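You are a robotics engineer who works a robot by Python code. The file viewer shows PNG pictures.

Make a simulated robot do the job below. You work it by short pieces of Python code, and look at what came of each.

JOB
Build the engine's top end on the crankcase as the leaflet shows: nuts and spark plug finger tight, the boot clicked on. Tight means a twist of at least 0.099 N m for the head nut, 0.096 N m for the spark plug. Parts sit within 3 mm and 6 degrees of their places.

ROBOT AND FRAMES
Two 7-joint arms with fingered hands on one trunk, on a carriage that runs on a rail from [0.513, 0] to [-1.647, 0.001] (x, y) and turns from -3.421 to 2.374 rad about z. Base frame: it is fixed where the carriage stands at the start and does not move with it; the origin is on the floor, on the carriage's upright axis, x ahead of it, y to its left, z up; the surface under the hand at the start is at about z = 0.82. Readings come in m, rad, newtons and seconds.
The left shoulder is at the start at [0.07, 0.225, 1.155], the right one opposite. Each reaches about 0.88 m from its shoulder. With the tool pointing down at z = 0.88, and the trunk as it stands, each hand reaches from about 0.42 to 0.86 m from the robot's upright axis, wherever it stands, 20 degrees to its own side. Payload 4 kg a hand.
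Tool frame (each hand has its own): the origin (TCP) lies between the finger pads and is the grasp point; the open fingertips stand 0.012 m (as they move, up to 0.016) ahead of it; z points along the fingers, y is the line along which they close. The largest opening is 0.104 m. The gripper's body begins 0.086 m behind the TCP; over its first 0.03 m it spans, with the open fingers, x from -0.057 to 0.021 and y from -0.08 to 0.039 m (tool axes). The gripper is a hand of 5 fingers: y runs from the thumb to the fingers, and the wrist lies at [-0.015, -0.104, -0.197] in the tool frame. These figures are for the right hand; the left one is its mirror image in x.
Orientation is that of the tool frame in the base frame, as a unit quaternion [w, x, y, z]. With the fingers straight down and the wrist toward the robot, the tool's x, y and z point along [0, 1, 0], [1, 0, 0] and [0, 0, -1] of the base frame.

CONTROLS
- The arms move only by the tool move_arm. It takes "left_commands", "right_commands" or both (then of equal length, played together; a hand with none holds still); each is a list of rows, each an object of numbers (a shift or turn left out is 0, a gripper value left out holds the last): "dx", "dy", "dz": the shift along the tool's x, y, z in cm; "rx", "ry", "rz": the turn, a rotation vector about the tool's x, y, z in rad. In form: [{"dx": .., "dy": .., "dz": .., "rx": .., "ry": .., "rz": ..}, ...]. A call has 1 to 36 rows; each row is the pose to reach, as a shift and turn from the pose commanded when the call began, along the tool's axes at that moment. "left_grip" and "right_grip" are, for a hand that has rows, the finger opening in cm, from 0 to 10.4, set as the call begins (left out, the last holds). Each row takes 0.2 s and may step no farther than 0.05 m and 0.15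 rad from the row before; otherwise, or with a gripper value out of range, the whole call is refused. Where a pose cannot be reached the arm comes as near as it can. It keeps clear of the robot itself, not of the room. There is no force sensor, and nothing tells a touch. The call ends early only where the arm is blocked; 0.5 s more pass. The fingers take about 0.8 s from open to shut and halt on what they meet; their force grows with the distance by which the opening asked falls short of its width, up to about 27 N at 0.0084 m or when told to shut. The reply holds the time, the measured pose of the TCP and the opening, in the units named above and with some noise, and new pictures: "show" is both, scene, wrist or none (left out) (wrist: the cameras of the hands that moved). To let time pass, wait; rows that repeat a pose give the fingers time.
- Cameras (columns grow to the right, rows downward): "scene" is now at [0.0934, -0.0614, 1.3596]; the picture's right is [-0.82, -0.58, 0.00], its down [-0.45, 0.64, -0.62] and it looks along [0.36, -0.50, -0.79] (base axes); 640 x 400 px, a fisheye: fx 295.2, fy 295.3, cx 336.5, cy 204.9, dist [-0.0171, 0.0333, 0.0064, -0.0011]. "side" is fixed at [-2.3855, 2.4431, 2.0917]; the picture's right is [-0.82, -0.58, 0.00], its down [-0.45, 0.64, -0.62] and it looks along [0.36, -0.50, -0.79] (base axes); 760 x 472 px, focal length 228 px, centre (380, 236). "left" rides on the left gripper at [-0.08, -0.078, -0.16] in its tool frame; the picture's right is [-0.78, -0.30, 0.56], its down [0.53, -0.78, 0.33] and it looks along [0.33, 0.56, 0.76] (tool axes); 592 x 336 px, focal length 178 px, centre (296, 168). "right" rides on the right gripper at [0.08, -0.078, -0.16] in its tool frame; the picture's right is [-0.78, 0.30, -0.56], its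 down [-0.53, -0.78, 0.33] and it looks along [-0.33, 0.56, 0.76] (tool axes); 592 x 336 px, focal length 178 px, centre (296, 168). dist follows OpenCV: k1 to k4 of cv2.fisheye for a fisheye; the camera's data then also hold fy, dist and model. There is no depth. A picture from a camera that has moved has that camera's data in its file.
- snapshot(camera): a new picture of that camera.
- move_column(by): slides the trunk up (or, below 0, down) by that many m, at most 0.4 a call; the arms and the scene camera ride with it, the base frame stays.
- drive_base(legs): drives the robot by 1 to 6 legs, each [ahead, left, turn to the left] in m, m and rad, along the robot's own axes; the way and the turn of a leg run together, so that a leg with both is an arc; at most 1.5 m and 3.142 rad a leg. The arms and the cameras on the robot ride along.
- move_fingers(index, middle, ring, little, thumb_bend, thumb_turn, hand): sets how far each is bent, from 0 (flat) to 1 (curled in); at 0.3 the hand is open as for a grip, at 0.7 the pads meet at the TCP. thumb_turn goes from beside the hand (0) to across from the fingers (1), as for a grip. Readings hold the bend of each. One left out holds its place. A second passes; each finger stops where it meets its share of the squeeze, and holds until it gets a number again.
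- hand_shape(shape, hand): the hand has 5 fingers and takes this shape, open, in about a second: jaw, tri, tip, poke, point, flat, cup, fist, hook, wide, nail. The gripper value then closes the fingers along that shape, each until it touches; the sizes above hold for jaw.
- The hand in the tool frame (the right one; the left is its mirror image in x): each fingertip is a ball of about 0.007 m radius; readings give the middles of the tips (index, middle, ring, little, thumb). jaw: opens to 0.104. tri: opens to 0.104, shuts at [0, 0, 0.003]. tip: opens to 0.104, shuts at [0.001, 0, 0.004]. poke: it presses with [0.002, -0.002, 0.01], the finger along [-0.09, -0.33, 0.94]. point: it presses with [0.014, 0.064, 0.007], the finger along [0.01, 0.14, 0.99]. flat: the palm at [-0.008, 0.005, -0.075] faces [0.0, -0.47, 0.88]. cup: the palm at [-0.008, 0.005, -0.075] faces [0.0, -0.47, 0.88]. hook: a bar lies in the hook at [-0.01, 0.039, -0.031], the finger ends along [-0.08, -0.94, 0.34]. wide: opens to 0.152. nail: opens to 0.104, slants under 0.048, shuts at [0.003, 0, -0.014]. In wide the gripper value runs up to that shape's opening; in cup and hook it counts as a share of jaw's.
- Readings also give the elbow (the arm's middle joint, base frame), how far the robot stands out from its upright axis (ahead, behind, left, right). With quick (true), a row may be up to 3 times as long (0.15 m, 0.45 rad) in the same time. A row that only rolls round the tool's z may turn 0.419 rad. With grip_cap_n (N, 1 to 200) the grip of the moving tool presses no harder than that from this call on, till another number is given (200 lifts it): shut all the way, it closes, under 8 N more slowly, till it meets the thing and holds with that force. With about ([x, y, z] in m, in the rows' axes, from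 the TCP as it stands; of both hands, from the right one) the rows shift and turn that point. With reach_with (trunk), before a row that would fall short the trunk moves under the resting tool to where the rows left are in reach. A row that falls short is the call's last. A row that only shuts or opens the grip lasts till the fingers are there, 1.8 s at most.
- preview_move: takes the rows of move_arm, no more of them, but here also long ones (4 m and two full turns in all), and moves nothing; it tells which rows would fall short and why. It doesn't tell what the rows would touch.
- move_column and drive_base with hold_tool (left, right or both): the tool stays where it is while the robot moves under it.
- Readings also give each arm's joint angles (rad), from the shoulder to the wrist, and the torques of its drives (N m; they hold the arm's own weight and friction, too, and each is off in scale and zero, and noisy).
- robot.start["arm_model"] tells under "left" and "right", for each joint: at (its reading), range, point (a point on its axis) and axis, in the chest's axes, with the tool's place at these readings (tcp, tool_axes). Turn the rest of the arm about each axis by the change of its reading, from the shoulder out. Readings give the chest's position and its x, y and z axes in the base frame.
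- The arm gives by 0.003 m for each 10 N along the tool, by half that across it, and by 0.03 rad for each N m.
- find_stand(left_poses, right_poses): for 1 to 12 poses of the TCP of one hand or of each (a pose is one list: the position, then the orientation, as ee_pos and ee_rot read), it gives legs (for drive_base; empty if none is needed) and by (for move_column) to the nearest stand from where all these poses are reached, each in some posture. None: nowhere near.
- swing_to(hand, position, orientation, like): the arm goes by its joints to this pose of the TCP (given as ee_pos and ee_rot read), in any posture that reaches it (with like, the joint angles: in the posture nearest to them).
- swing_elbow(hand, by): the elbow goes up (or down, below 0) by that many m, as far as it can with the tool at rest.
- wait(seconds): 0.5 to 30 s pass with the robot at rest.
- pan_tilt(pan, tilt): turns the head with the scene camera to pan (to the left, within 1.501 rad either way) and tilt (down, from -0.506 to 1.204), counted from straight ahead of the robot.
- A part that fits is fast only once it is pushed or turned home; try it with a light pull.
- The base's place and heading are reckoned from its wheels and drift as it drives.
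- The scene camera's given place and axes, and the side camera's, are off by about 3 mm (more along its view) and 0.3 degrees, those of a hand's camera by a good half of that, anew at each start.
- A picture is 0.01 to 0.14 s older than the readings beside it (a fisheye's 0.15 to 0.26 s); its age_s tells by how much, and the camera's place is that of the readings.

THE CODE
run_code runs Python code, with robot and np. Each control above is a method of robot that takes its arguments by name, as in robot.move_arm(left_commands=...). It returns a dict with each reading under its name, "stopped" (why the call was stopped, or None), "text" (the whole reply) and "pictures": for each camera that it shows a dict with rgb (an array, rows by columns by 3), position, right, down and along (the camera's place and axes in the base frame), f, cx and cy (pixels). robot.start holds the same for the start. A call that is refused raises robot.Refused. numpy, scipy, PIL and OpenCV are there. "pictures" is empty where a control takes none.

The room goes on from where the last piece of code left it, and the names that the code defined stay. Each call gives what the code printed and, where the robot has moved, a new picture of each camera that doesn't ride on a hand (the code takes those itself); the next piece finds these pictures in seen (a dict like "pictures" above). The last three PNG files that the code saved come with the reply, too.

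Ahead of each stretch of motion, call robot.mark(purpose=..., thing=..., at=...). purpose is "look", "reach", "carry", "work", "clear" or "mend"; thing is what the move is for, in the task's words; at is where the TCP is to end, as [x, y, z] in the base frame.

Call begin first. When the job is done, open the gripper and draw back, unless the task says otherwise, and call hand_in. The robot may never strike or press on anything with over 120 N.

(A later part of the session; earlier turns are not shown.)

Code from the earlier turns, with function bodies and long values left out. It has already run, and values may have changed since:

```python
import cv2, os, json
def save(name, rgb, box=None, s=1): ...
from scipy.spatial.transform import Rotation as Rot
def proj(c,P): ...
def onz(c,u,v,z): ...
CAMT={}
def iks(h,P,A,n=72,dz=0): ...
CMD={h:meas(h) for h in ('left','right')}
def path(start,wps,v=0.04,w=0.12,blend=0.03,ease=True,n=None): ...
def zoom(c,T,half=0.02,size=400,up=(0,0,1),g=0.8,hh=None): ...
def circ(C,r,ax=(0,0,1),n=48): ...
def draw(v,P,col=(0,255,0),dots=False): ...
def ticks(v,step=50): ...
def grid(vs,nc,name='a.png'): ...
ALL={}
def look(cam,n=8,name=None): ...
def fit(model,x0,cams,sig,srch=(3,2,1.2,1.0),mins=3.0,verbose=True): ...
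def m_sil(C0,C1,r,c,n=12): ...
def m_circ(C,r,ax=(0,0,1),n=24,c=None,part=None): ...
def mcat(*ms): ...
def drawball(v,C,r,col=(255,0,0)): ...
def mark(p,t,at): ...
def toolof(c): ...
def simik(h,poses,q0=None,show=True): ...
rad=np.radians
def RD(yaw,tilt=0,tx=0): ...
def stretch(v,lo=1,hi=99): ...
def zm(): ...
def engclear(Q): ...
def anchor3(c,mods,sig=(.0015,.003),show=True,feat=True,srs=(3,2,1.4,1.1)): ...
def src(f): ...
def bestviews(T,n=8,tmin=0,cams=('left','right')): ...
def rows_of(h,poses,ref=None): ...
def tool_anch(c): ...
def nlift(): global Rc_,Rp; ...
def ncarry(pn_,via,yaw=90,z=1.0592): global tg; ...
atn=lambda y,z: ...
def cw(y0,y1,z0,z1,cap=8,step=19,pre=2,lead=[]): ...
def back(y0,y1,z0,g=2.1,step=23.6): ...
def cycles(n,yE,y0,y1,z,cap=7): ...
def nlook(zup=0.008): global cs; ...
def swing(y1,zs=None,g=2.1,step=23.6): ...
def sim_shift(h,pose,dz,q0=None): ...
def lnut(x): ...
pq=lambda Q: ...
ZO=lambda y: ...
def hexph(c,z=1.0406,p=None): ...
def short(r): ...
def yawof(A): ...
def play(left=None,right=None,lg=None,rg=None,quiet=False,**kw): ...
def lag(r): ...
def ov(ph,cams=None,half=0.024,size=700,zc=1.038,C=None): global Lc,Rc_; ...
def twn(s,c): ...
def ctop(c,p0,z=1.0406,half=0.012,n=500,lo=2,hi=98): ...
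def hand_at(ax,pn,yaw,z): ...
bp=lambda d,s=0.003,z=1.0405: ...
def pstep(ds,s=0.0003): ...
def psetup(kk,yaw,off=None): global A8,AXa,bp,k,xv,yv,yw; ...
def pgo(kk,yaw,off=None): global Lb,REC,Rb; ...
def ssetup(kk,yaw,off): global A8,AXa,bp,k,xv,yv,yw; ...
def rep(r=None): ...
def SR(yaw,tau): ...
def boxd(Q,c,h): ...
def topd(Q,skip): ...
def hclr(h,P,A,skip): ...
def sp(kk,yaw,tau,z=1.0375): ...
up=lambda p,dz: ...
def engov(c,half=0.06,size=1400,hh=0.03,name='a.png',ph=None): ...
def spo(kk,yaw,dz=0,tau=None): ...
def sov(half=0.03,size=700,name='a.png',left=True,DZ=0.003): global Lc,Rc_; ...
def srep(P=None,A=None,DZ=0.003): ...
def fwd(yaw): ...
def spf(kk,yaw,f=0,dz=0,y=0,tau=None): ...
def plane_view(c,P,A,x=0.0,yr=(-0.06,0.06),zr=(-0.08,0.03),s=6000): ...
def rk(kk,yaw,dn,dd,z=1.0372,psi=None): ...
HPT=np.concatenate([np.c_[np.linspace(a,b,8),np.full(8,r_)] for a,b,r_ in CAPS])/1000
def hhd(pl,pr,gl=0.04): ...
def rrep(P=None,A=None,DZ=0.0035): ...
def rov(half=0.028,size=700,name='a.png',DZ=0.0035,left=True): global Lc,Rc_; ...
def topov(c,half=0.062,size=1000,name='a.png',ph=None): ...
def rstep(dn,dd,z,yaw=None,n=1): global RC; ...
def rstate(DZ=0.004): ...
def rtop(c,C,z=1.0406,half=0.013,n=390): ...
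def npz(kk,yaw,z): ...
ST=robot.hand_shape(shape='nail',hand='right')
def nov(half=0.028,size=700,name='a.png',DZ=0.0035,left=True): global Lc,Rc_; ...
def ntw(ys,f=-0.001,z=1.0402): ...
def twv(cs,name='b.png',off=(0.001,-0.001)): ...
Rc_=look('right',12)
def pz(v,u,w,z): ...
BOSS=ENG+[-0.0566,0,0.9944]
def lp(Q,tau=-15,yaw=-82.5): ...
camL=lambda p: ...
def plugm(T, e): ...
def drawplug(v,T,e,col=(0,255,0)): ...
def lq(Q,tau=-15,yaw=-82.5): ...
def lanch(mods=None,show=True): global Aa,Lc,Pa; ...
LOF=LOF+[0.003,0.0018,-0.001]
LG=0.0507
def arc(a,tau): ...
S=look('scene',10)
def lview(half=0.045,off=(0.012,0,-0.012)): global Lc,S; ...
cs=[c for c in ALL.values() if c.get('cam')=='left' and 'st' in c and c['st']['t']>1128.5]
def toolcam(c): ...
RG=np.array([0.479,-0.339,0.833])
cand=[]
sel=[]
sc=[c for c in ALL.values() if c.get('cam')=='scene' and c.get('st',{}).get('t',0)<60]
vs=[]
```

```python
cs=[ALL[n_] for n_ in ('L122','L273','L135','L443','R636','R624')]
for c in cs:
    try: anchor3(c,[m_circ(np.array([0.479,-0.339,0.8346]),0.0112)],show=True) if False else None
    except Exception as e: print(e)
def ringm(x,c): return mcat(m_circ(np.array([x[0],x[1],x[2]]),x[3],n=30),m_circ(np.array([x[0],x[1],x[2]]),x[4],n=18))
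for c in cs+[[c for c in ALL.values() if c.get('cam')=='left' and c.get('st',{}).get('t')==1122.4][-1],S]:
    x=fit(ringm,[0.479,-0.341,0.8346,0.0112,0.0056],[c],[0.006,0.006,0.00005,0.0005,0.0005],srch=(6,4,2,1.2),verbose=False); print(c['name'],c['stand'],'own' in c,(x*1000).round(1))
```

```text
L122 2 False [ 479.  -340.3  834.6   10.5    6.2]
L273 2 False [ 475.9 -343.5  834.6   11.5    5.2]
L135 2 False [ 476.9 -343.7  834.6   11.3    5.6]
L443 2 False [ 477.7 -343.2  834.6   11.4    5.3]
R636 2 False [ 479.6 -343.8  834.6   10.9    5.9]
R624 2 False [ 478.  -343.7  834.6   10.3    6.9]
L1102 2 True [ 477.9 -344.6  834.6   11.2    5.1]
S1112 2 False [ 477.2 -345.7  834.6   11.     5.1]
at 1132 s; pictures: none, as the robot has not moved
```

```python
RG=np.array([0.4775,-0.3438,0.8346]); TC2=np.array([0,-0.0023,0.004]); WX=RG[0]-0.0113
def lpin(Q,tau,yaw=-90): A=SR(yaw,tau); return np.asarray(Q)-A@TC2+LOF,A
def swingpose(i,tau,dx=0,dz=0):
    i_=rad(i); ht=0.8206+0.007-0.002*(i-50)/40
    tip=np.array([WX-0.005*np.sin(i_)+dx,RG[1],ht+dz]); return lpin(tip+LG*np.array([-np.cos(i_),0,np.sin(i_)]),tau)
pC=path(CMD['left'],[lpin([0.53,-0.455,0.895],-22,-84),lpin([0.47,-0.365,0.905],-50,-88),swingpose(50,-65,-0.009,0.025),swingpose(50,-65,-0.009)],0.035,0.12)
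pS=[swingpose(i,t) for i,t in zip(np.linspace(50,90,10),np.linspace(-65,0,10))]
o=simik('left',pC+pS); print(len(pC))
def lclr(p):
    Q=p[0]-LOF+(HPT[:,:3]*[-1,1,1])@p[1].T; return (min(engclear(q_)-r_ for q_,r_ in zip(Q[::2],HPT[::2,3])),(Q[:,2]-HPT[:,3]).min()-0.8206)
print(np.array([lclr(p) for p in pC+pS]).T.round(3))
e15=np.array([np.cos(rad(15)),0,-np.sin(rad(15))]); print(np.array([p[0]-LOF+p[1]@(TC2+e15*LG) for p in pC]).T.round(3))
```

```text
[[ 0.368  1.006 -1.039  1.773  0.35  -0.583  1.283  0.777 -0.131  1.195]
 [ 0.271  1.114 -1.005  1.872  0.399 -0.379  1.359  0.796 -0.105  1.219]
 [ 0.103  1.136 -0.938  1.879  0.372 -0.121  1.438  0.799 -0.078  1.219]
 [ 0.012  1.095 -0.941  1.821  0.381  0.132  1.465  0.792 -0.064  1.205]
 [ 0.045  0.982 -1.046  1.668  0.362  0.356  1.516  0.77  -0.07   1.172]
 [ 0.062  0.964 -1.073  1.597  0.346  0.413  1.534  0.766 -0.074  1.168]
 [-0.037  1.011 -0.921  1.8    0.34   0.061  1.381  0.776 -0.056  1.18 ]
 [-0.126  0.991 -0.778  1.963  0.228 -0.297  1.309  0.773 -0.04   1.177]
 [-0.119  0.945 -0.765  2.079  0.095 -0.645  1.257  0.763 -0.041  1.164]
 [-0.069  0.863 -0.817  2.142 -0.036 -0.976  1.167  0.745 -0.05   1.143]] [-0.04   0.81  -0.854  2.151 -0.109 -1.128  1.112  0.732 -0.056  1.129]
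10
[[0.058 0.08  0.078 0.065 0.053 0.04  0.028 0.017 0.01  0.01  0.017 0.018 0.019 0.02  0.02  0.02  0.021 0.021 0.021 0.021]
 [0.044 0.063 0.071 0.073 0.075 0.076 0.067 0.054 0.035 0.02  0.02  0.031 0.042 0.045 0.047 0.048 0.049 0.049 0.05  0.05 ]]
[[ 0.586  0.577  0.564  0.549  0.533  0.516  0.495  0.472  0.454  0.453]
 [-0.462 -0.446 -0.428 -0.409 -0.389 -0.371 -0.359 -0.35  -0.344 -0.344]
 [ 0.868  0.883  0.885  0.882  0.879  0.876  0.869  0.859  0.843  0.828]]
at 1132 s; pictures: none, as the robot has not moved
```

```python
pC=path(CMD['left'],[lpin([0.53,-0.455,0.895],-22,-84),lpin([0.47,-0.365,0.905],-50,-88),swingpose(50,-65,-0.009,0.025),swingpose(50,-65,-0.009,0.004)],0.025,0.09)
mark('carry','spark plug',pC[-1][0])
r=play(left=pC+[pC[-1]],grip_cap_n=4)
Lc=look('left',12); S=look('scene',12); P,A=toolof(Lc)
print((np.array(ST['left_fingertips'])[[0,4]]*1000).round(1).tolist(),ST['left_finger_gap'])
def dring(v):
    draw(v,circ(RG,0.0113,np.array([0,0,1.]),24),(0,255,255),True); draw(v,circ(RG-[0,0,0.014],0.0113,np.array([0,0,1.]),24),(0,255,255),True)
vs=[]
for c in (Lc,S):
    v=stretch(zoom(c,[0.45,-0.344,0.845],0.055,700),0.5,99.7); ticks(v,50); vs.append(v); dring(v); drawplug(v,P+A@(TC2+e15*LG),A@e15)
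grid(vs,2,'a.png'); print(P+A@(TC2+e15*LG))
```

```text
t 1135.4 stopped: None
  left [ 0.427 -0.35   0.873] err [-1.   1.3 -1.1] [-0.   0.1  0.2] gap 0.0001 F [-0.4 -0.6  0. ] q [0.06, 0.95, -1.08, 1.62, 0.39, 0.39, 1.48]
[[-1.2, 8.2, 5.1], [-1.5, -11.3, 3.8]] 0.0001
[ 0.455 -0.347  0.832]
at 1135 s; pictures: scene, side, a.png
```

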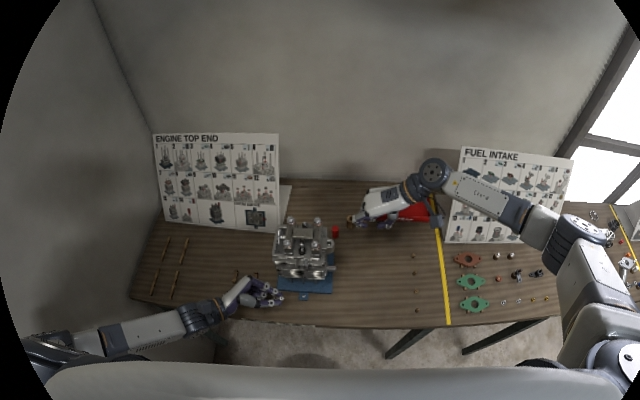

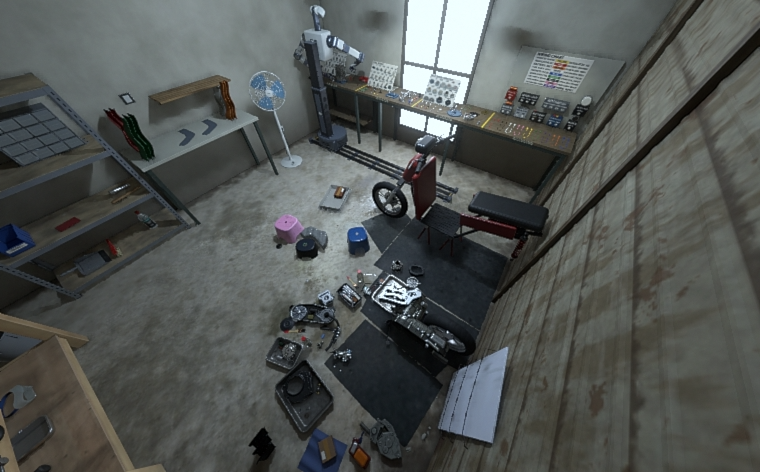

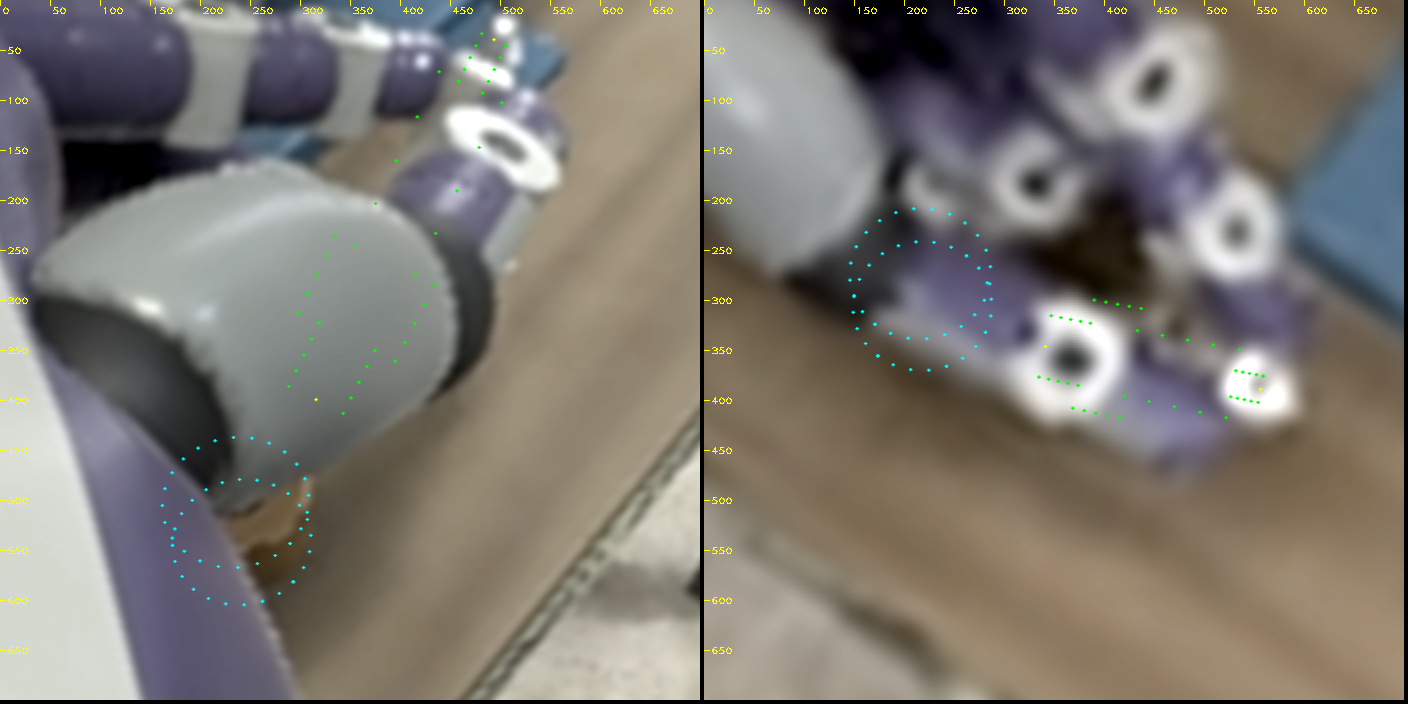

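```python
anchor3(Lc,[m_circ(RG,0.0113,n=30),m_circ(RG-[0,0,0.014],0.0113,n=30)]); Pa,Aa=tool_anch(Lc)
print(((Pa-CMD['left'][0])*1000).round(1),'tip',Pa+Aa@(TC2+e15*LG))
v=stretch(zoom(Lc,[0.46,-0.344,0.84],0.04,600),0.5,99.7); ticks(v,50); dring(v)
save('a.png',np.concatenate([v['rgb'],cv2.resize(np.asarray(Lc['rgb']).astype(np.uint8),(1057,600))],1))
```

```text
anchor L1113 7 23 [ 1.3  0.7 -1.   0.9 -3.  -0.4]
[0.6 5.6 0.2] tip [ 0.458 -0.343  0.834]
at 1135 s; pictures: a.png
```

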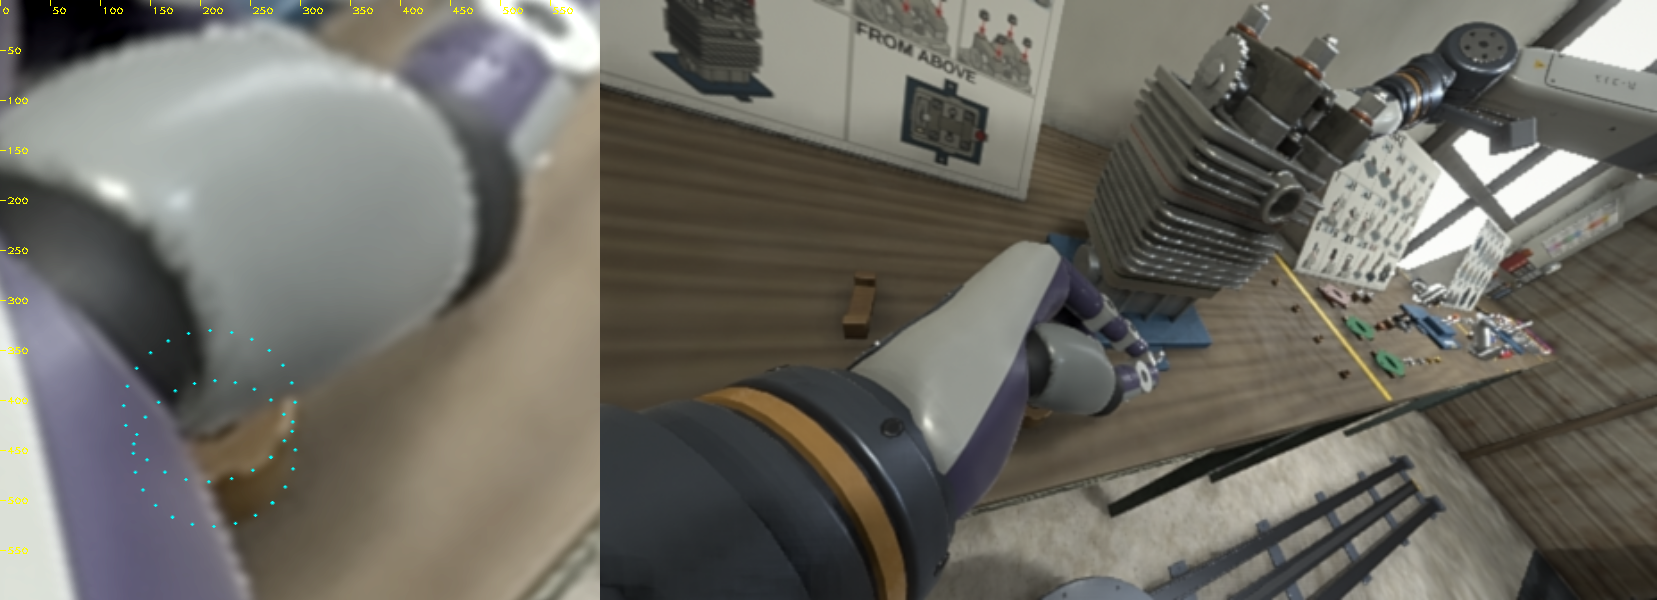

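```python
def LOFt(tau): s=np.clip(1+tau/65,0,1); return np.array([-0.001,-0.0058,-0.001])*(1-s)+np.array([0.002,-0.0052,0.001])*s
def lpin(Q,tau,yaw=-90): A=SR(yaw,tau); return np.asarray(Q)-A@TC2+LOFt(tau),A
pS=[swingpose(50,-65,-0.004),swingpose(50,-65,0)]+[swingpose(i,t) for i,t in ((54,-64),(59,-62),(64,-59),(69,-55),(73,-50),(77,-44),(80,-38),(83,-31),(85,-24),(87,-17),(88,-10),(89,-4),(89,0),(89,0))]
mark('work','spark plug',pS[-1][0])
r=play(left=pS)
Lc=look('left',12); S=look('scene',12); anchor3(Lc,[m_circ(RG,0.0113,n=30)]); Pa,Aa=tool_anch(Lc)
print((np.array(ST['left_fingertips'])[[0,4]]*1000).round(1).tolist(),ST['left_finger_gap'],((Pa-CMD['left'][0])*1000).round(1))
vs=[]
for c in (Lc,S):
    v=stretch(zoom(c,[0.462,-0.344,0.855],0.05,700),0.5,99.7); ticks(v,50); vs.append(v); dring(v); drawplug(v,Pa+Aa@(TC2+[0,0,LG]),Aa[:,2])
grid(vs,2,'a.png')
```

```text
t 1138.9 stopped: None
  left [ 0.46  -0.351  0.881] err [-2.7  0.1  0.1] [0.1 0.1 0.2] gap 0.0001 F [-0.2 -0.7 -1.3] q [-0.04, 0.79, -0.85, 2.14, -0.12, -1.13, 1.11]
  anchor L1115 53 28 [ 0.6  1.  -2.4 -1.2 -2.5  0.8]
[[-2.2, 3.4, 4.4], [-0.7, -7.4, 3.0]] 0.0001 [-3.7  5.2  0.8]
at 1143 s; pictures: scene, side, a.png
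```

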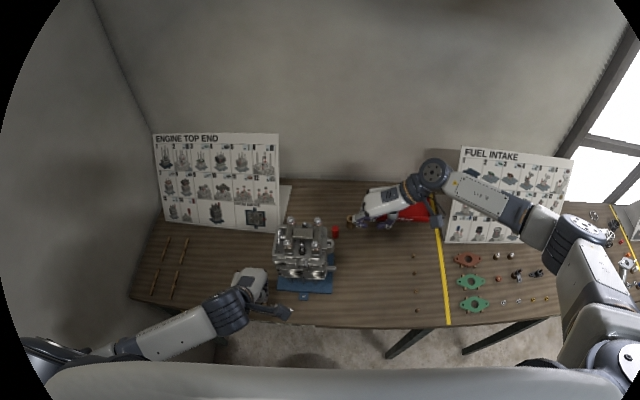

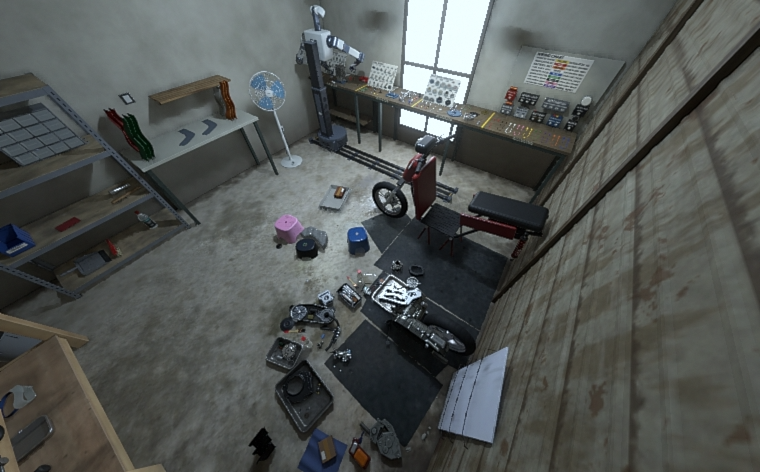

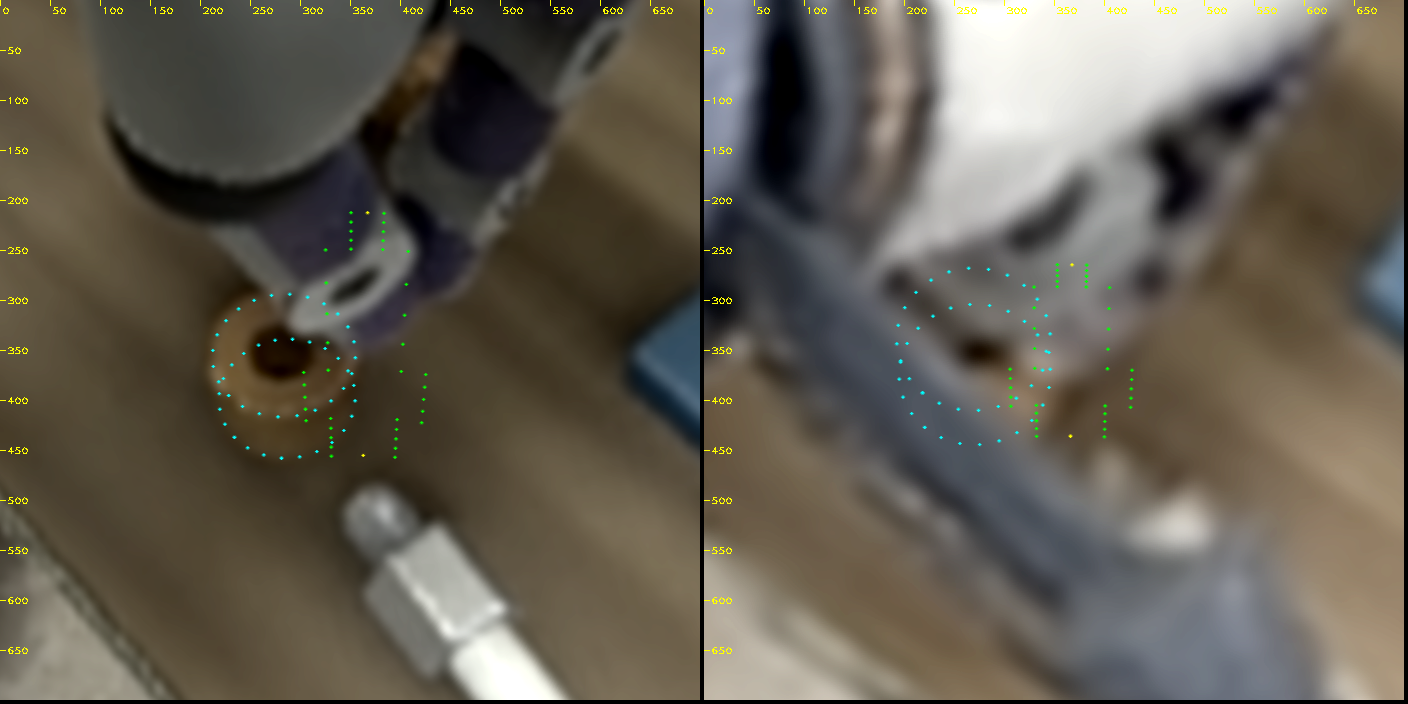

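```python
Lc=look('left',14); anchor3(Lc,[m_circ(RG,0.0113,n=30)]); Pa,Aa=tool_anch(Lc)
v=stretch(zoom(Lc,[0.43,-0.33,0.829],0.07,900,up=(0,-1,0)),0.5,99.8); ticks(v,50); dring(v)
save('a.png',v['rgb']); print(v['right'],v['down'],Lc['position'])
```

```text
anchor L1117 53 29 [ 0.7  1.  -2.3 -1.2 -2.4  0.6]
[-0.972 -0.    -0.237] [ 0.063  0.964 -0.258] [ 0.378 -0.269  1.043]
at 1146 s; pictures: a.png
```

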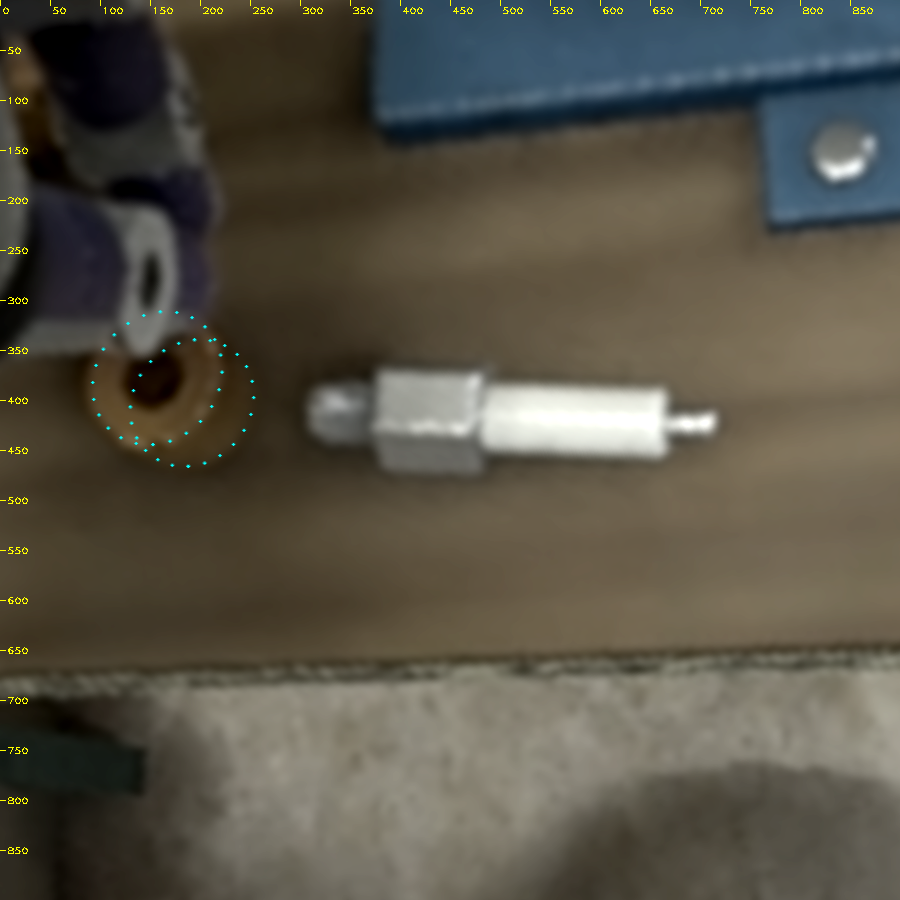

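```python
def plugfit(x,c,parts=(2,)):
    e=np.array([np.cos(x[2]),np.sin(x[2]),0]); T=np.array([x[0],x[1],0.8286]); m=plugm(T,e)
    ms=[m_sil(*m[2],c,12),m_sil(*m[3],c,4),m_sil(*m[0],c,4),m_circ(m[2][1],0.0052,e,8,c,(-70,70))]
    return mcat(*ms)
T0=np.array(onz(v,305,411,0.8286)); T1=np.array(onz(v,718,421,0.8286)); print(T0,T1,np.linalg.norm(T0-T1))
x=fit(plugfit,[T0[0],T0[1],np.arctan2(*(T0-T1)[[1,0]])],[Lc],[0.002,0.002,0.05]); print(x[:2],np.degrees(x[2]))
PT=np.array([x[0],x[1],0.8286]); eP=np.array([np.cos(x[2]),np.sin(x[2]),0]); azP=np.degrees(x[2])
drawplug(v,PT,eP); save('a.png',v['rgb'][250:600,200:800])
LG=0.047; GPL=PT-eP*LG; TCR=np.array([0.0003,0,0.004])
def rp(Q,yaw,tau): A=SR(yaw,tau); return np.asarray(Q)-A@TCR,A
for tau in (40,45,50):
    P,A=rp(GPL,azP-90,tau); Q=P+HPT[:,:3]@A.T
    print(tau,'bench',((Q[:,2]-HPT[:,3]-0.8206).reshape(-1,8).min(1)*1000).round(0),'eng',round(min(engclear(q_)-r_ for q_,r_ in zip(Q,HPT[:,3])),3))
o=iks('right',*rp(GPL+[0,0,0.03],azP-90,45),36); print(o[o[:,10]>0.2][::2].round(2))
for y in (140,120,90,60,30,0,-30):
    o=iks('right',*rp(BOSS+[0,0,LG],y,-45),72); print(y,[o[s][np.argmax(o[s][:,10])][[0,1,2,3,4,5,6,10]].round(2) for s in (o[:,5]>0,o[:,5]<0) if s.any()] if len(o) else None)
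```

```text
[ 0.454 -0.338  0.829] [ 0.389 -0.332  0.829] 0.06562862255345514
  fit [('L1117', 43, 0.22)]
[ 0.453 -0.338] -6.836887711444537
40 bench [  2.   8.  21.   1.  12.  34.  20.  16.  13.  19.  12.  31.  46.  56. 160.] eng 0.017
45 bench [  2.   7.  20.   1.  11.  31.  17.  12.   7.  16.   6.  23.  37.  47. 155.] eng 0.017
50 bench [  2.   6.  18.   1.  10.  28.  14.   7.   1.  13.   0.  15.  28.  37. 149.] eng 0.017
[[ 0.7   0.27 -2.    1.71 -0.49 -1.11  2.72 -0.02 -0.29  1.12  0.28]
 [ 0.58  0.31 -1.84  1.71 -0.54 -1.04  2.59 -0.03 -0.26  1.1   0.41]
 [ 0.44  0.34 -1.68  1.71 -0.58 -0.97  2.45 -0.04 -0.22  1.08  0.55]
 [ 0.31  0.34 -1.52  1.71 -0.6  -0.9   2.31 -0.04 -0.18  1.06  0.69]
 [ 0.17  0.32 -1.36  1.71 -0.62 -0.82  2.17 -0.04 -0.14  1.05  0.73]
 [ 0.04  0.29 -1.2   1.71 -0.62 -0.74  2.01 -0.03 -0.1   1.04  0.69]
 [-0.08  0.23 -1.05  1.71 -0.59 -0.66  1.84 -0.01 -0.07  1.04  0.63]
 [-0.18  0.16 -0.91  1.71 -0.54 -0.59  1.64  0.01 -0.03  1.04  0.56]
 [-0.28  0.08 -0.78  1.71 -0.46 -0.52  1.42  0.03  0.    1.04  0.48]
 [-0.44 -0.13 -0.54  1.71 -0.18 -0.43  0.85  0.1   0.05  1.06  0.27]]
140 [array([ 1.56, -0.11, -2.37,  0.83, -0.41,  1.81, -0.45,  0.19]), array([ 1.53, -0.08, -2.29,  0.83,  2.66, -1.83,  2.72,  0.18])]
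120 [array([ 1.52,  0.14, -2.13,  1.06, -0.47,  1.59, -0.12,  0.41]), array([ 1.1 ,  0.2 , -1.29,  1.06,  1.97, -1.92, -2.95,  0.05])]
90 [array([ 1.3 ,  0.49, -1.71,  1.44, -0.76,  1.23,  0.42,  0.77]), array([ 0.93,  0.44, -1.13,  1.44,  1.96, -1.53, -2.52,  0.48])]
60 [array([ 1.29,  0.69, -1.76,  1.79, -0.9 ,  0.65,  0.84,  0.72]), array([ 1.21,  0.7 , -1.65,  1.79,  2.14, -0.71, -2.23,  0.72])]
30 [array([ 1.24,  0.74, -1.79,  2.07, -2.29,  0.36,  2.43,  0.44]), array([ 1.5 ,  0.66, -2.11,  2.07,  0.31, -0.22, -0.02,  0.44])]
0 [array([ 1.54,  0.44, -2.21,  2.2 , -0.03, -0.94,  0.75,  0.31])]
-30 [array([-0.13, -0.18, -0.68,  2.13,  2.64,  1.18,  2.37,  0.22]), array([ 1.49,  0.16, -2.14,  2.13,  0.24, -1.52,  1.04,  0.39])]
at 1146 s; pictures: a.png
```

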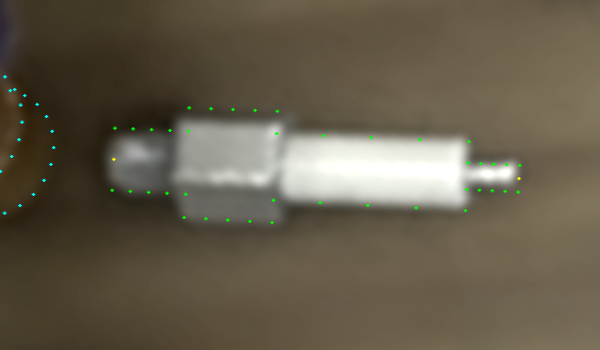

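```python
azP=-6.0; eP=np.array([np.cos(rad(azP)),np.sin(rad(azP)),0]); PT=np.array([0.453,-0.3383,0.8286]); GPL=PT-eP*LG
def rclr(p):
    Q=p[0]+HPT[:,:3]@p[1].T; return (min(engclear(q_)-r_ for q_,r_ in zip(Q[::2],HPT[::2,3])),(Q[:,2]-HPT[:,3]).min()-0.8206)
pre=rp(GPL+[-0.012,0,0.026],azP-90,45)
pR=path(CMD['right'],[(np.array([0.215,-0.43,0.94]),SR(-35,15)),(np.array([0.27,-0.335,0.915]),SR(-75,38)),pre],0.04,0.13)
o=simik('right',pR); print(len(pR)); print(np.array([rclr(p) for p in pR]).T.round(3))
LPK=(np.array([0.60,-0.41,0.95]),RD(-100))
pL=path(CMD['left'],[up(CMD['left'],0.03),LPK],n=7); print(min(hhd(pL[min(i,6)],p,0) for i,p in enumerate(pR)))
pv=robot.preview_move(right_commands=rows_of('right',pR)); print(pv['text'][:600])
```

```text
[[ 0.952  0.662 -1.391  1.394 -1.22   0.838  1.921 -0.138 -0.316  1.216]
 [ 0.971  0.74  -1.493  1.582 -1.383  0.663  2.352 -0.159 -0.306  1.227]
 [ 1.003  0.791 -1.597  1.746 -1.683  0.553  2.904 -0.173 -0.3    1.239]
 [ 0.928  0.825 -1.575  1.876 -2.042  0.557  3.441 -0.182 -0.284  1.228]
 [ 0.713  0.844 -1.442  1.958 -2.362  0.537  3.835 -0.188 -0.247  1.195]
 [ 0.428  0.821 -1.254  2.023 -2.679  0.559  4.165 -0.185 -0.195  1.155]
 [ 0.134  0.722 -1.07   2.047 -2.977  0.595  4.414 -0.163 -0.131  1.112]
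 [-0.088  0.422 -0.94   1.901 -3.321  0.608  4.556 -0.078 -0.067  1.059]
 [-0.227  0.157 -0.839  1.723 -3.61   0.535  4.662  0.006 -0.017  1.043]] [-0.227  0.157 -0.839  1.723 -3.61   0.535  4.662  0.006 -0.017  1.043]
17
[[0.064 0.06  0.058 0.056 0.054 0.053 0.051 0.047 0.043 0.039 0.036 0.033 0.027 0.013 0.013 0.015 0.016]
 [0.107 0.108 0.108 0.108 0.109 0.109 0.107 0.104 0.1   0.096 0.092 0.088 0.082 0.068 0.052 0.035 0.027]]
0.17019113103723693
every row is in reach
right fingertips at the last pose, as now bent (base frame): [[0.382, -0.351, 0.867], [0.352, -0.325, 0.883], [0.335, -0.32, 0.878], [0.323, -0.318, 0.875], [0.384, -0.313, 0.868]]
at 1149 s; pictures: scene, side
```

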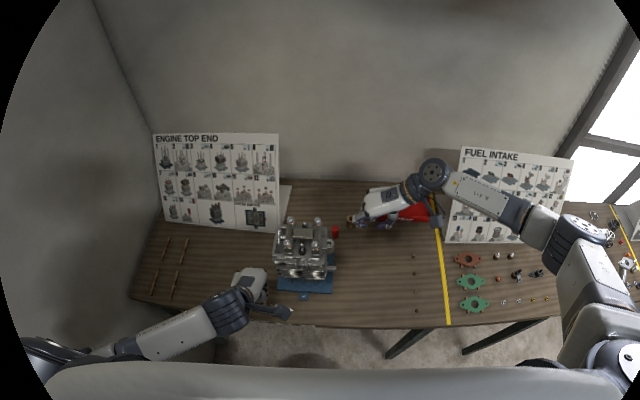

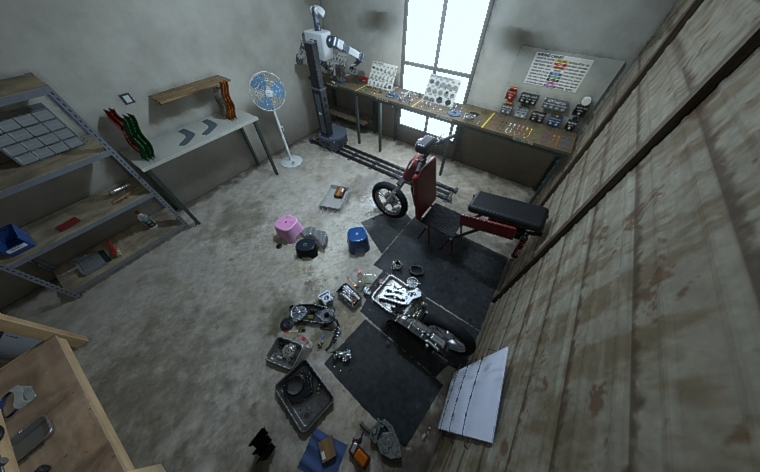

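```python
mark('mend','spark plug',pre[0])
ST=robot.hand_shape(shape='tip',hand='right')
pR=path(CMD['right'],[(np.array([0.21,-0.43,0.945]),SR(-35,15)),(np.array([0.265,-0.325,0.92]),SR(-78,38)),pre],0.04,0.13)
r=play(left=pL,right=pR+[pR[-1]],lg=3.0,rg=2.2)
def ranch(mods,show=True):
    global Rc_,Pa,Aa
    Rc_=look('right',12); anchor3(Rc_,mods(Rc_),show=show); Pa,Aa=tool_anch(Rc_)
    return Pa+np.array(ST['right_fingertips'])[[0,4]]@Aa.T
pm=lambda c:[m_sil(*plugm(PT,eP)[2],c,12),m_circ(RG,0.0113,n=30)]
Bs=ranch(pm); print(((Bs-GPL)*1000).round(1),((Pa-CMD['right'][0])*1000).round(1))
v=stretch(zoom(Rc_,GPL+[0.015,0,0.008],0.055,900),0.5,99.7); ticks(v,50); drawplug(v,PT,eP); dring(v)
for b in Bs: drawball(v,b,0.0065)
save('a.png',v['rgb'])
```

```text
t 1155.4 stopped: None
  left [ 0.598 -0.409  0.949] err [-2.5  0.5 -0.8] [0.2 0.1 0. ] gap 0.0305 F [-0.1  0.4  0. ] q [0.1, 1.26, -0.74, 2.1, 0.47, -0.73, 0.85]
  right [ 0.39  -0.334  0.856] err [-1.2 -1.1 -1. ] [0.  0.4 0.3] gap 0.021 F [-1.6  0.7  1.1] q [0.36, 0.38, -1.59, 1.72, -0.6, -0.89, 2.37]
  anchor R1118 17 47 [-0.8  0.5 -0.5 -0.8 -0.3  4.4]
[[-16.1 -17.   22.2]
 [-13.7  19.9  22.4]] [-2.3  0.4 -3.8]
at 1155 s; pictures: scene, side, a.png
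```

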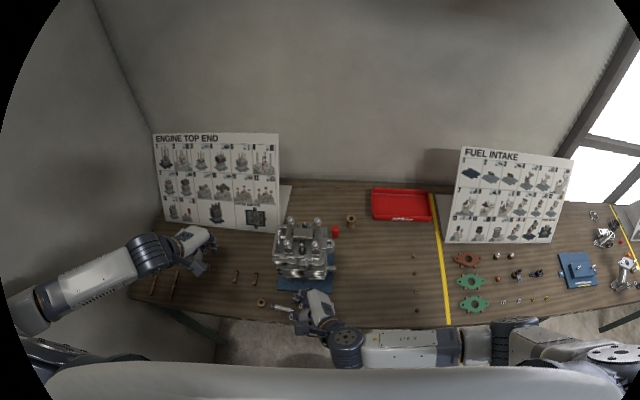

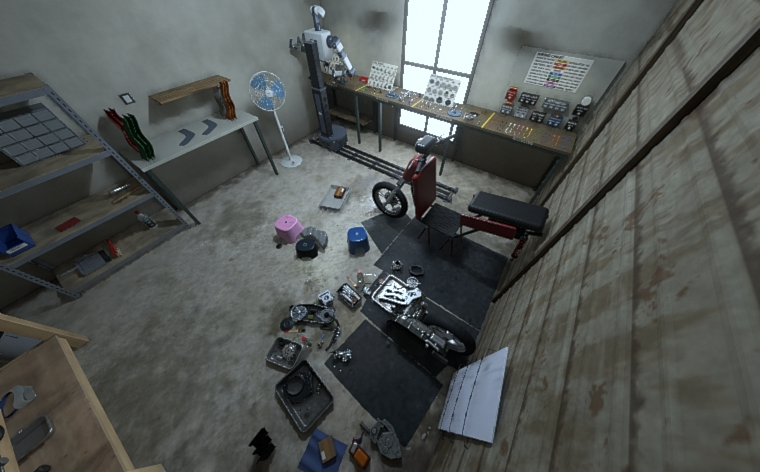

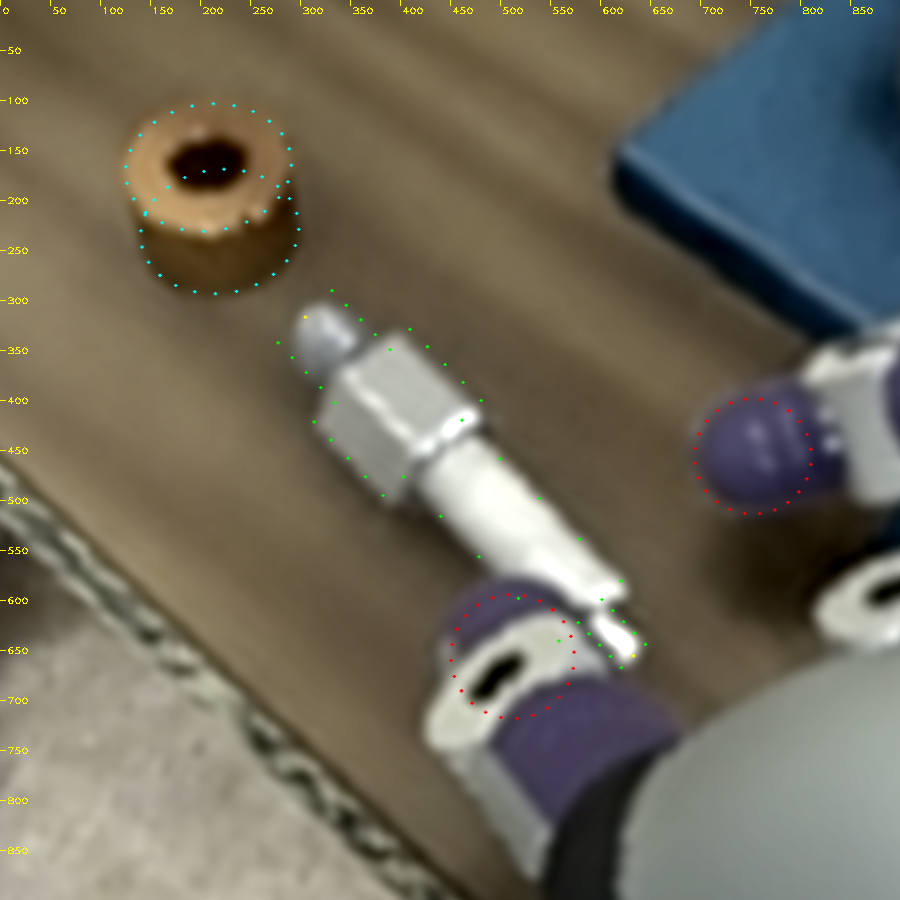

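```python
ROF=np.array([0.0029,-0.0014,0.0037])
def rq(Q,yaw,tau): P,A=rp(Q,yaw,tau); return P+ROF,A
r=play(right=[rq(GPL+d,azP-90,45) for d in ([-0.007,0,0.016],[-0.002,0,0.007],[0,0,0.0012],[0,0,0.0012])])
Bs=ranch(pm); print(((Bs-GPL)*1000).round(1),((Pa-CMD['right'][0])*1000).round(1))
def rview(T=None,e=None,half=0.04,ctr=None):
    v=stretch(zoom(Rc_,GPL+[0.015,0,0.004] if ctr is None else ctr,half,800),0.5,99.7); ticks(v,50); drawplug(v,PT if T is None else T,eP if e is None else e)
    for b in Bs: drawball(v,b,0.0065)
    save('a.png',v['rgb']); return v
rview();
```

```text
t 1156.4 stopped: None
  right [ 0.405 -0.334  0.835] err [-1.2  0.8 -0.7] [-0.1  0.5  0.2] gap 0.021 F [-0.8  0.6  0.8] q [0.35, 0.32, -1.59, 1.61, -0.64, -0.85, 2.42]
  anchor R1119 11 53 [ 0.8 -0.1  0.6 -0.8 -1.5  3.1]
[[ -0.8 -18.3  -0. ]
 [  1.6  18.6   0.1]] [-1.9  0.5 -5. ]
at 1156 s; pictures: scene, side, a.png
```

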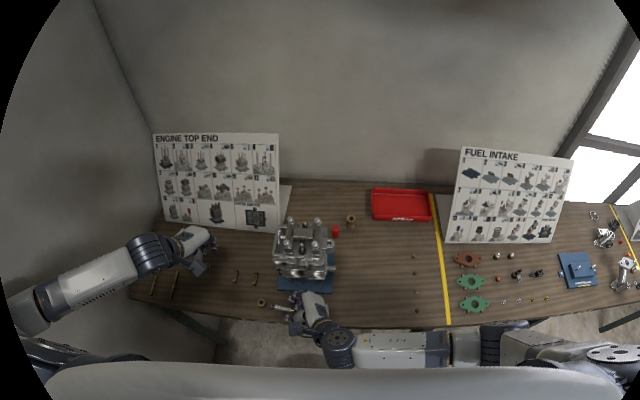

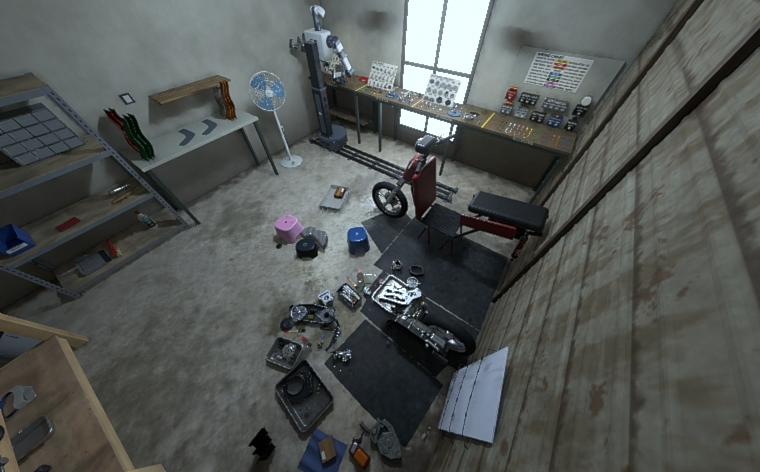

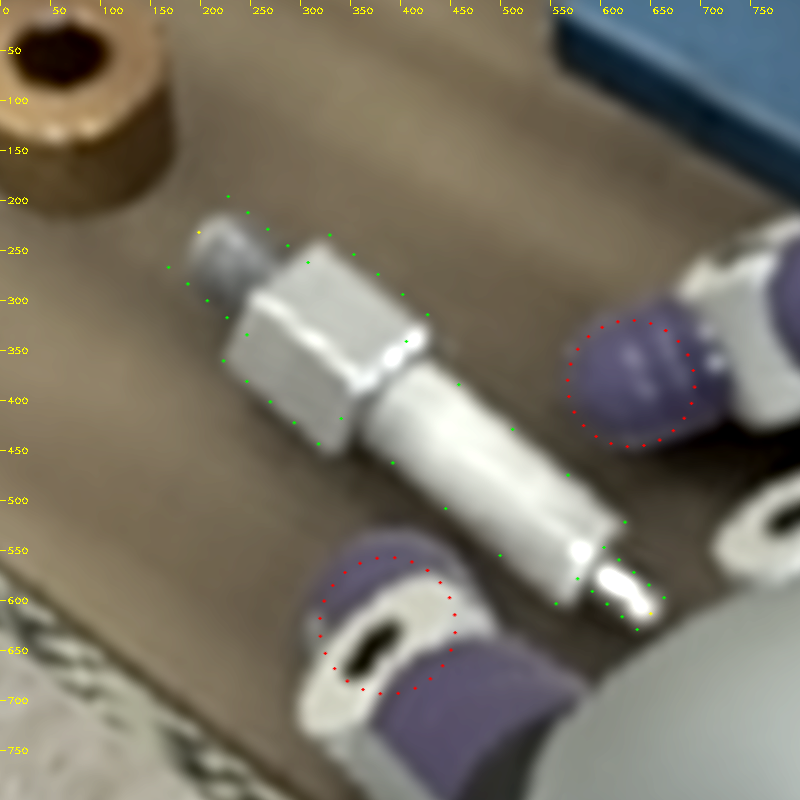

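```python
r=play(right=[CMD['right']],rg=0,grip_cap_n=6)
Bs=ranch(pm); print(((Bs-GPL)*1000).round(1),(np.array(ST['right_fingertips'])[[0,4]]*1000).round(1).tolist(),ST['right_bend']); rview();
```

```text
t 1158.0 stopped: None
  right [ 0.405 -0.334  0.836] err [-1.2  0.7 -0.3] [-0.1  0.5  0.2] gap 0.0043 F [-1.1  0.8  1. ] q [0.35, 0.32, -1.59, 1.61, -0.64, -0.85, 2.41]
  anchor R1120 11 50 [ 0.7 -0.3  0.5 -1.  -1.2  3.6]
[[  0.2 -10.1   0.9]
 [  0.3   7.5   0.9]] [[0.9, 9.0, 3.6], [-0.3, -8.6, 2.5]] [0.67, 0.96, 0.98, 1.0, 0.69, 1.0]
at 1158 s; pictures: scene, side, a.png
```

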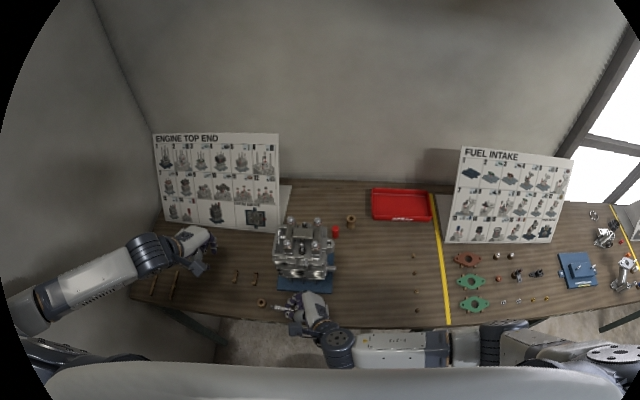

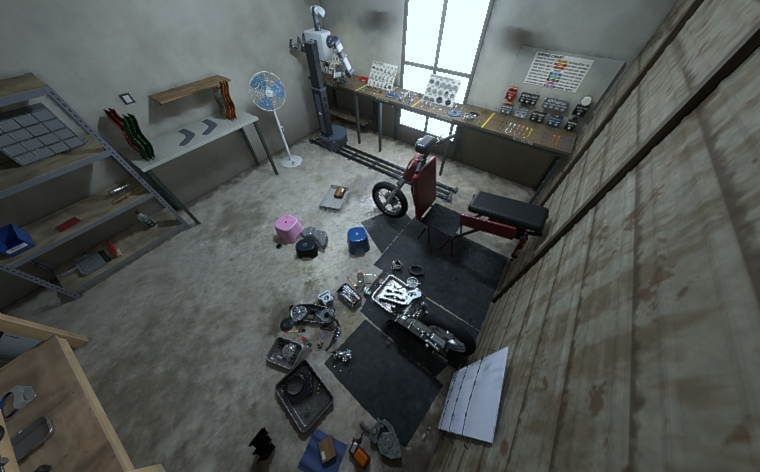

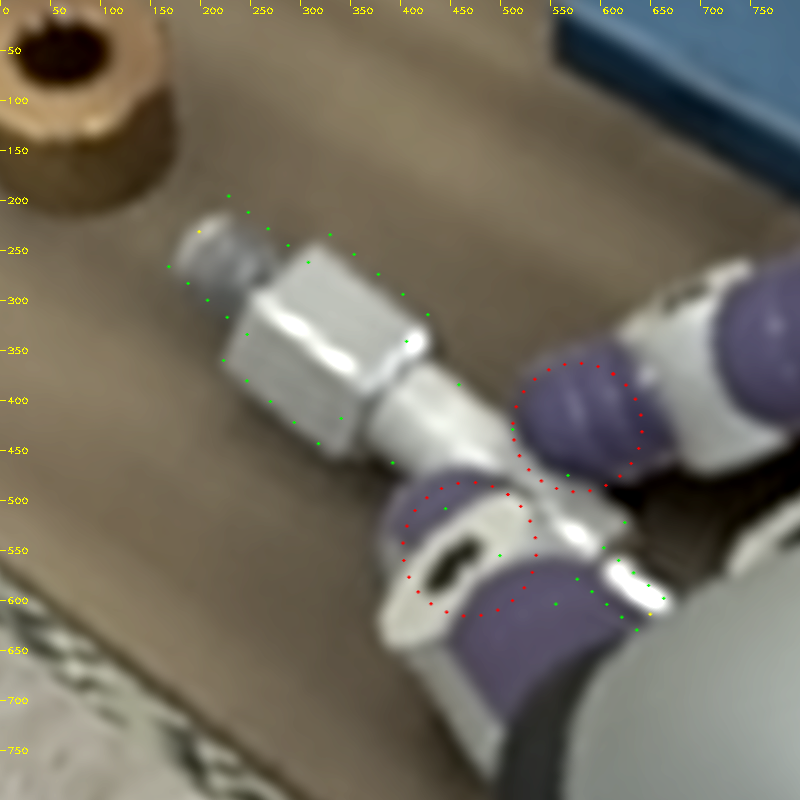

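```python
eT=Aa.T@eP; print(eT, Aa.T@(PT-Pa))
TIPT=Aa.T@(PT-Pa)
def bpose(tip,yaw,e=None,T=None,off=None):
    """tool pose with the plug upright, thread end at tip"""
    e=eT if e is None else e; T=TIPT if T is None else T; A=SR(yaw,-45); w=A@e; ax=np.cross(w,[0,0,-1]); s=np.linalg.norm(ax)
    if s>1e-9: A=Rot.from_rotvec(ax/s*np.arctan2(s,-w[2])).as_matrix()@A
    return np.asarray(tip)-A@T+(ROF if off is None else off),A
def pclr(p):
    T=p[0]+p[1]@TIPT; return min(engclear(T-p[1]@eT*s)-0.009 for s in (0,0.015,0.03))
c0=CMD['right']; z_=np.array([np.sqrt(.5),0,-np.sqrt(.5)])
roll=lambda a:Rot.from_rotvec(z_*rad(a)).as_matrix()@SR(-90,45)
pK=path(c0,[(c0[0]+[-0.004,0.004,0.03],c0[1]),(np.array([0.34,-0.315,0.95]),roll(-5)),(np.array([0.29,-0.33,1.06]),roll(-60)),(np.array([0.285,-0.39,1.11]),roll(-120)),bpose(BOSS+[0,0,0.05],92),bpose(BOSS+[0,0,0.018],95)],0.035,0.135)
print(len(pK)); o=simik('right',pK); print(np.array([rclr(p)+(pclr(p),) for p in pK]).T.round(3))
pv=robot.preview_move(right_commands=rows_of('right',pK)); print(pv['text'][:300])
```

```text
[0.711 0.008 0.704] [ 0.033 -0.001  0.037]
29
[[ 0.361  0.34  -1.586  1.686 -0.606 -0.895  2.381 -0.043 -0.197  1.068]
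 [ 0.47   0.59  -1.63   2.064 -0.499 -0.905  2.218 -0.121 -0.217  1.112]
 [ 0.597  0.77  -1.678  2.189 -0.616 -0.672  2.111 -0.17  -0.23   1.16 ]
 [ 0.696  0.916 -1.647  2.229 -0.818 -0.342  2.076 -0.205 -0.23   1.203]
 [ 0.491  0.947 -1.222  2.179 -1.066  0.158  2.052 -0.214 -0.195  1.189]
 [ 0.484  0.848 -1.002  2.046 -0.968  0.587  1.731 -0.192 -0.208  1.17 ]
 [ 0.621  0.75  -0.959  1.904 -0.943  0.929  1.493 -0.167 -0.247  1.17 ]
 [ 0.757  0.626 -0.977  1.734 -0.976  1.222  1.23  -0.131 -0.289  1.175]
 [ 0.885  0.511 -1.021  1.586 -1.057  1.455  0.953 -0.095 -0.326  1.19 ]
 [ 0.97   0.414 -1.083  1.456 -1.171  1.612  0.656 -0.064 -0.351  1.203]] [ 0.959  0.397 -1.099  1.412 -1.186  1.627  0.599 -0.058 -0.35   1.198]
[[ 0.017  0.022  0.026  0.03   0.032  0.032  0.033  0.041  0.051  0.06   0.069  0.075  0.073  0.071  0.071  0.068  0.065  0.064  0.064  0.063  0.059  0.056  0.054
   0.053  0.053  0.05   0.048  0.035  0.023]
 [ 0.023  0.053  0.08   0.106  0.127  0.141  0.156  0.17   0.184  0.199  0.213  0.224  0.231  0.237  0.243  0.249  0.256  0.262  0.269  0.272  0.271  0.27   0.27
   0.269  0.268  0.268  0.266  0.252  0.235]
 [ 0.051  0.056  0.063  0.069  0.072  0.071  0.071  0.07   0.069  0.071  0.074  0.076  0.074  0.073  0.071  0.067  0.063  0.061  0.058  0.052  0.043  0.034  0.026
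   0.019  0.016  0.017  0.022  0.016 -0.   ]]
every row is in reach
right fingertips at the last pose, as now bent (base frame): [[0.304, -0.441, 1.061], [0.272, -0.455, 1.109], [0.278, -0.458, 1.125], [0.282, -0.459, 1.137], [0.305, -0.459, 1.063]]
at 1158 s; pictures: scene, side
```

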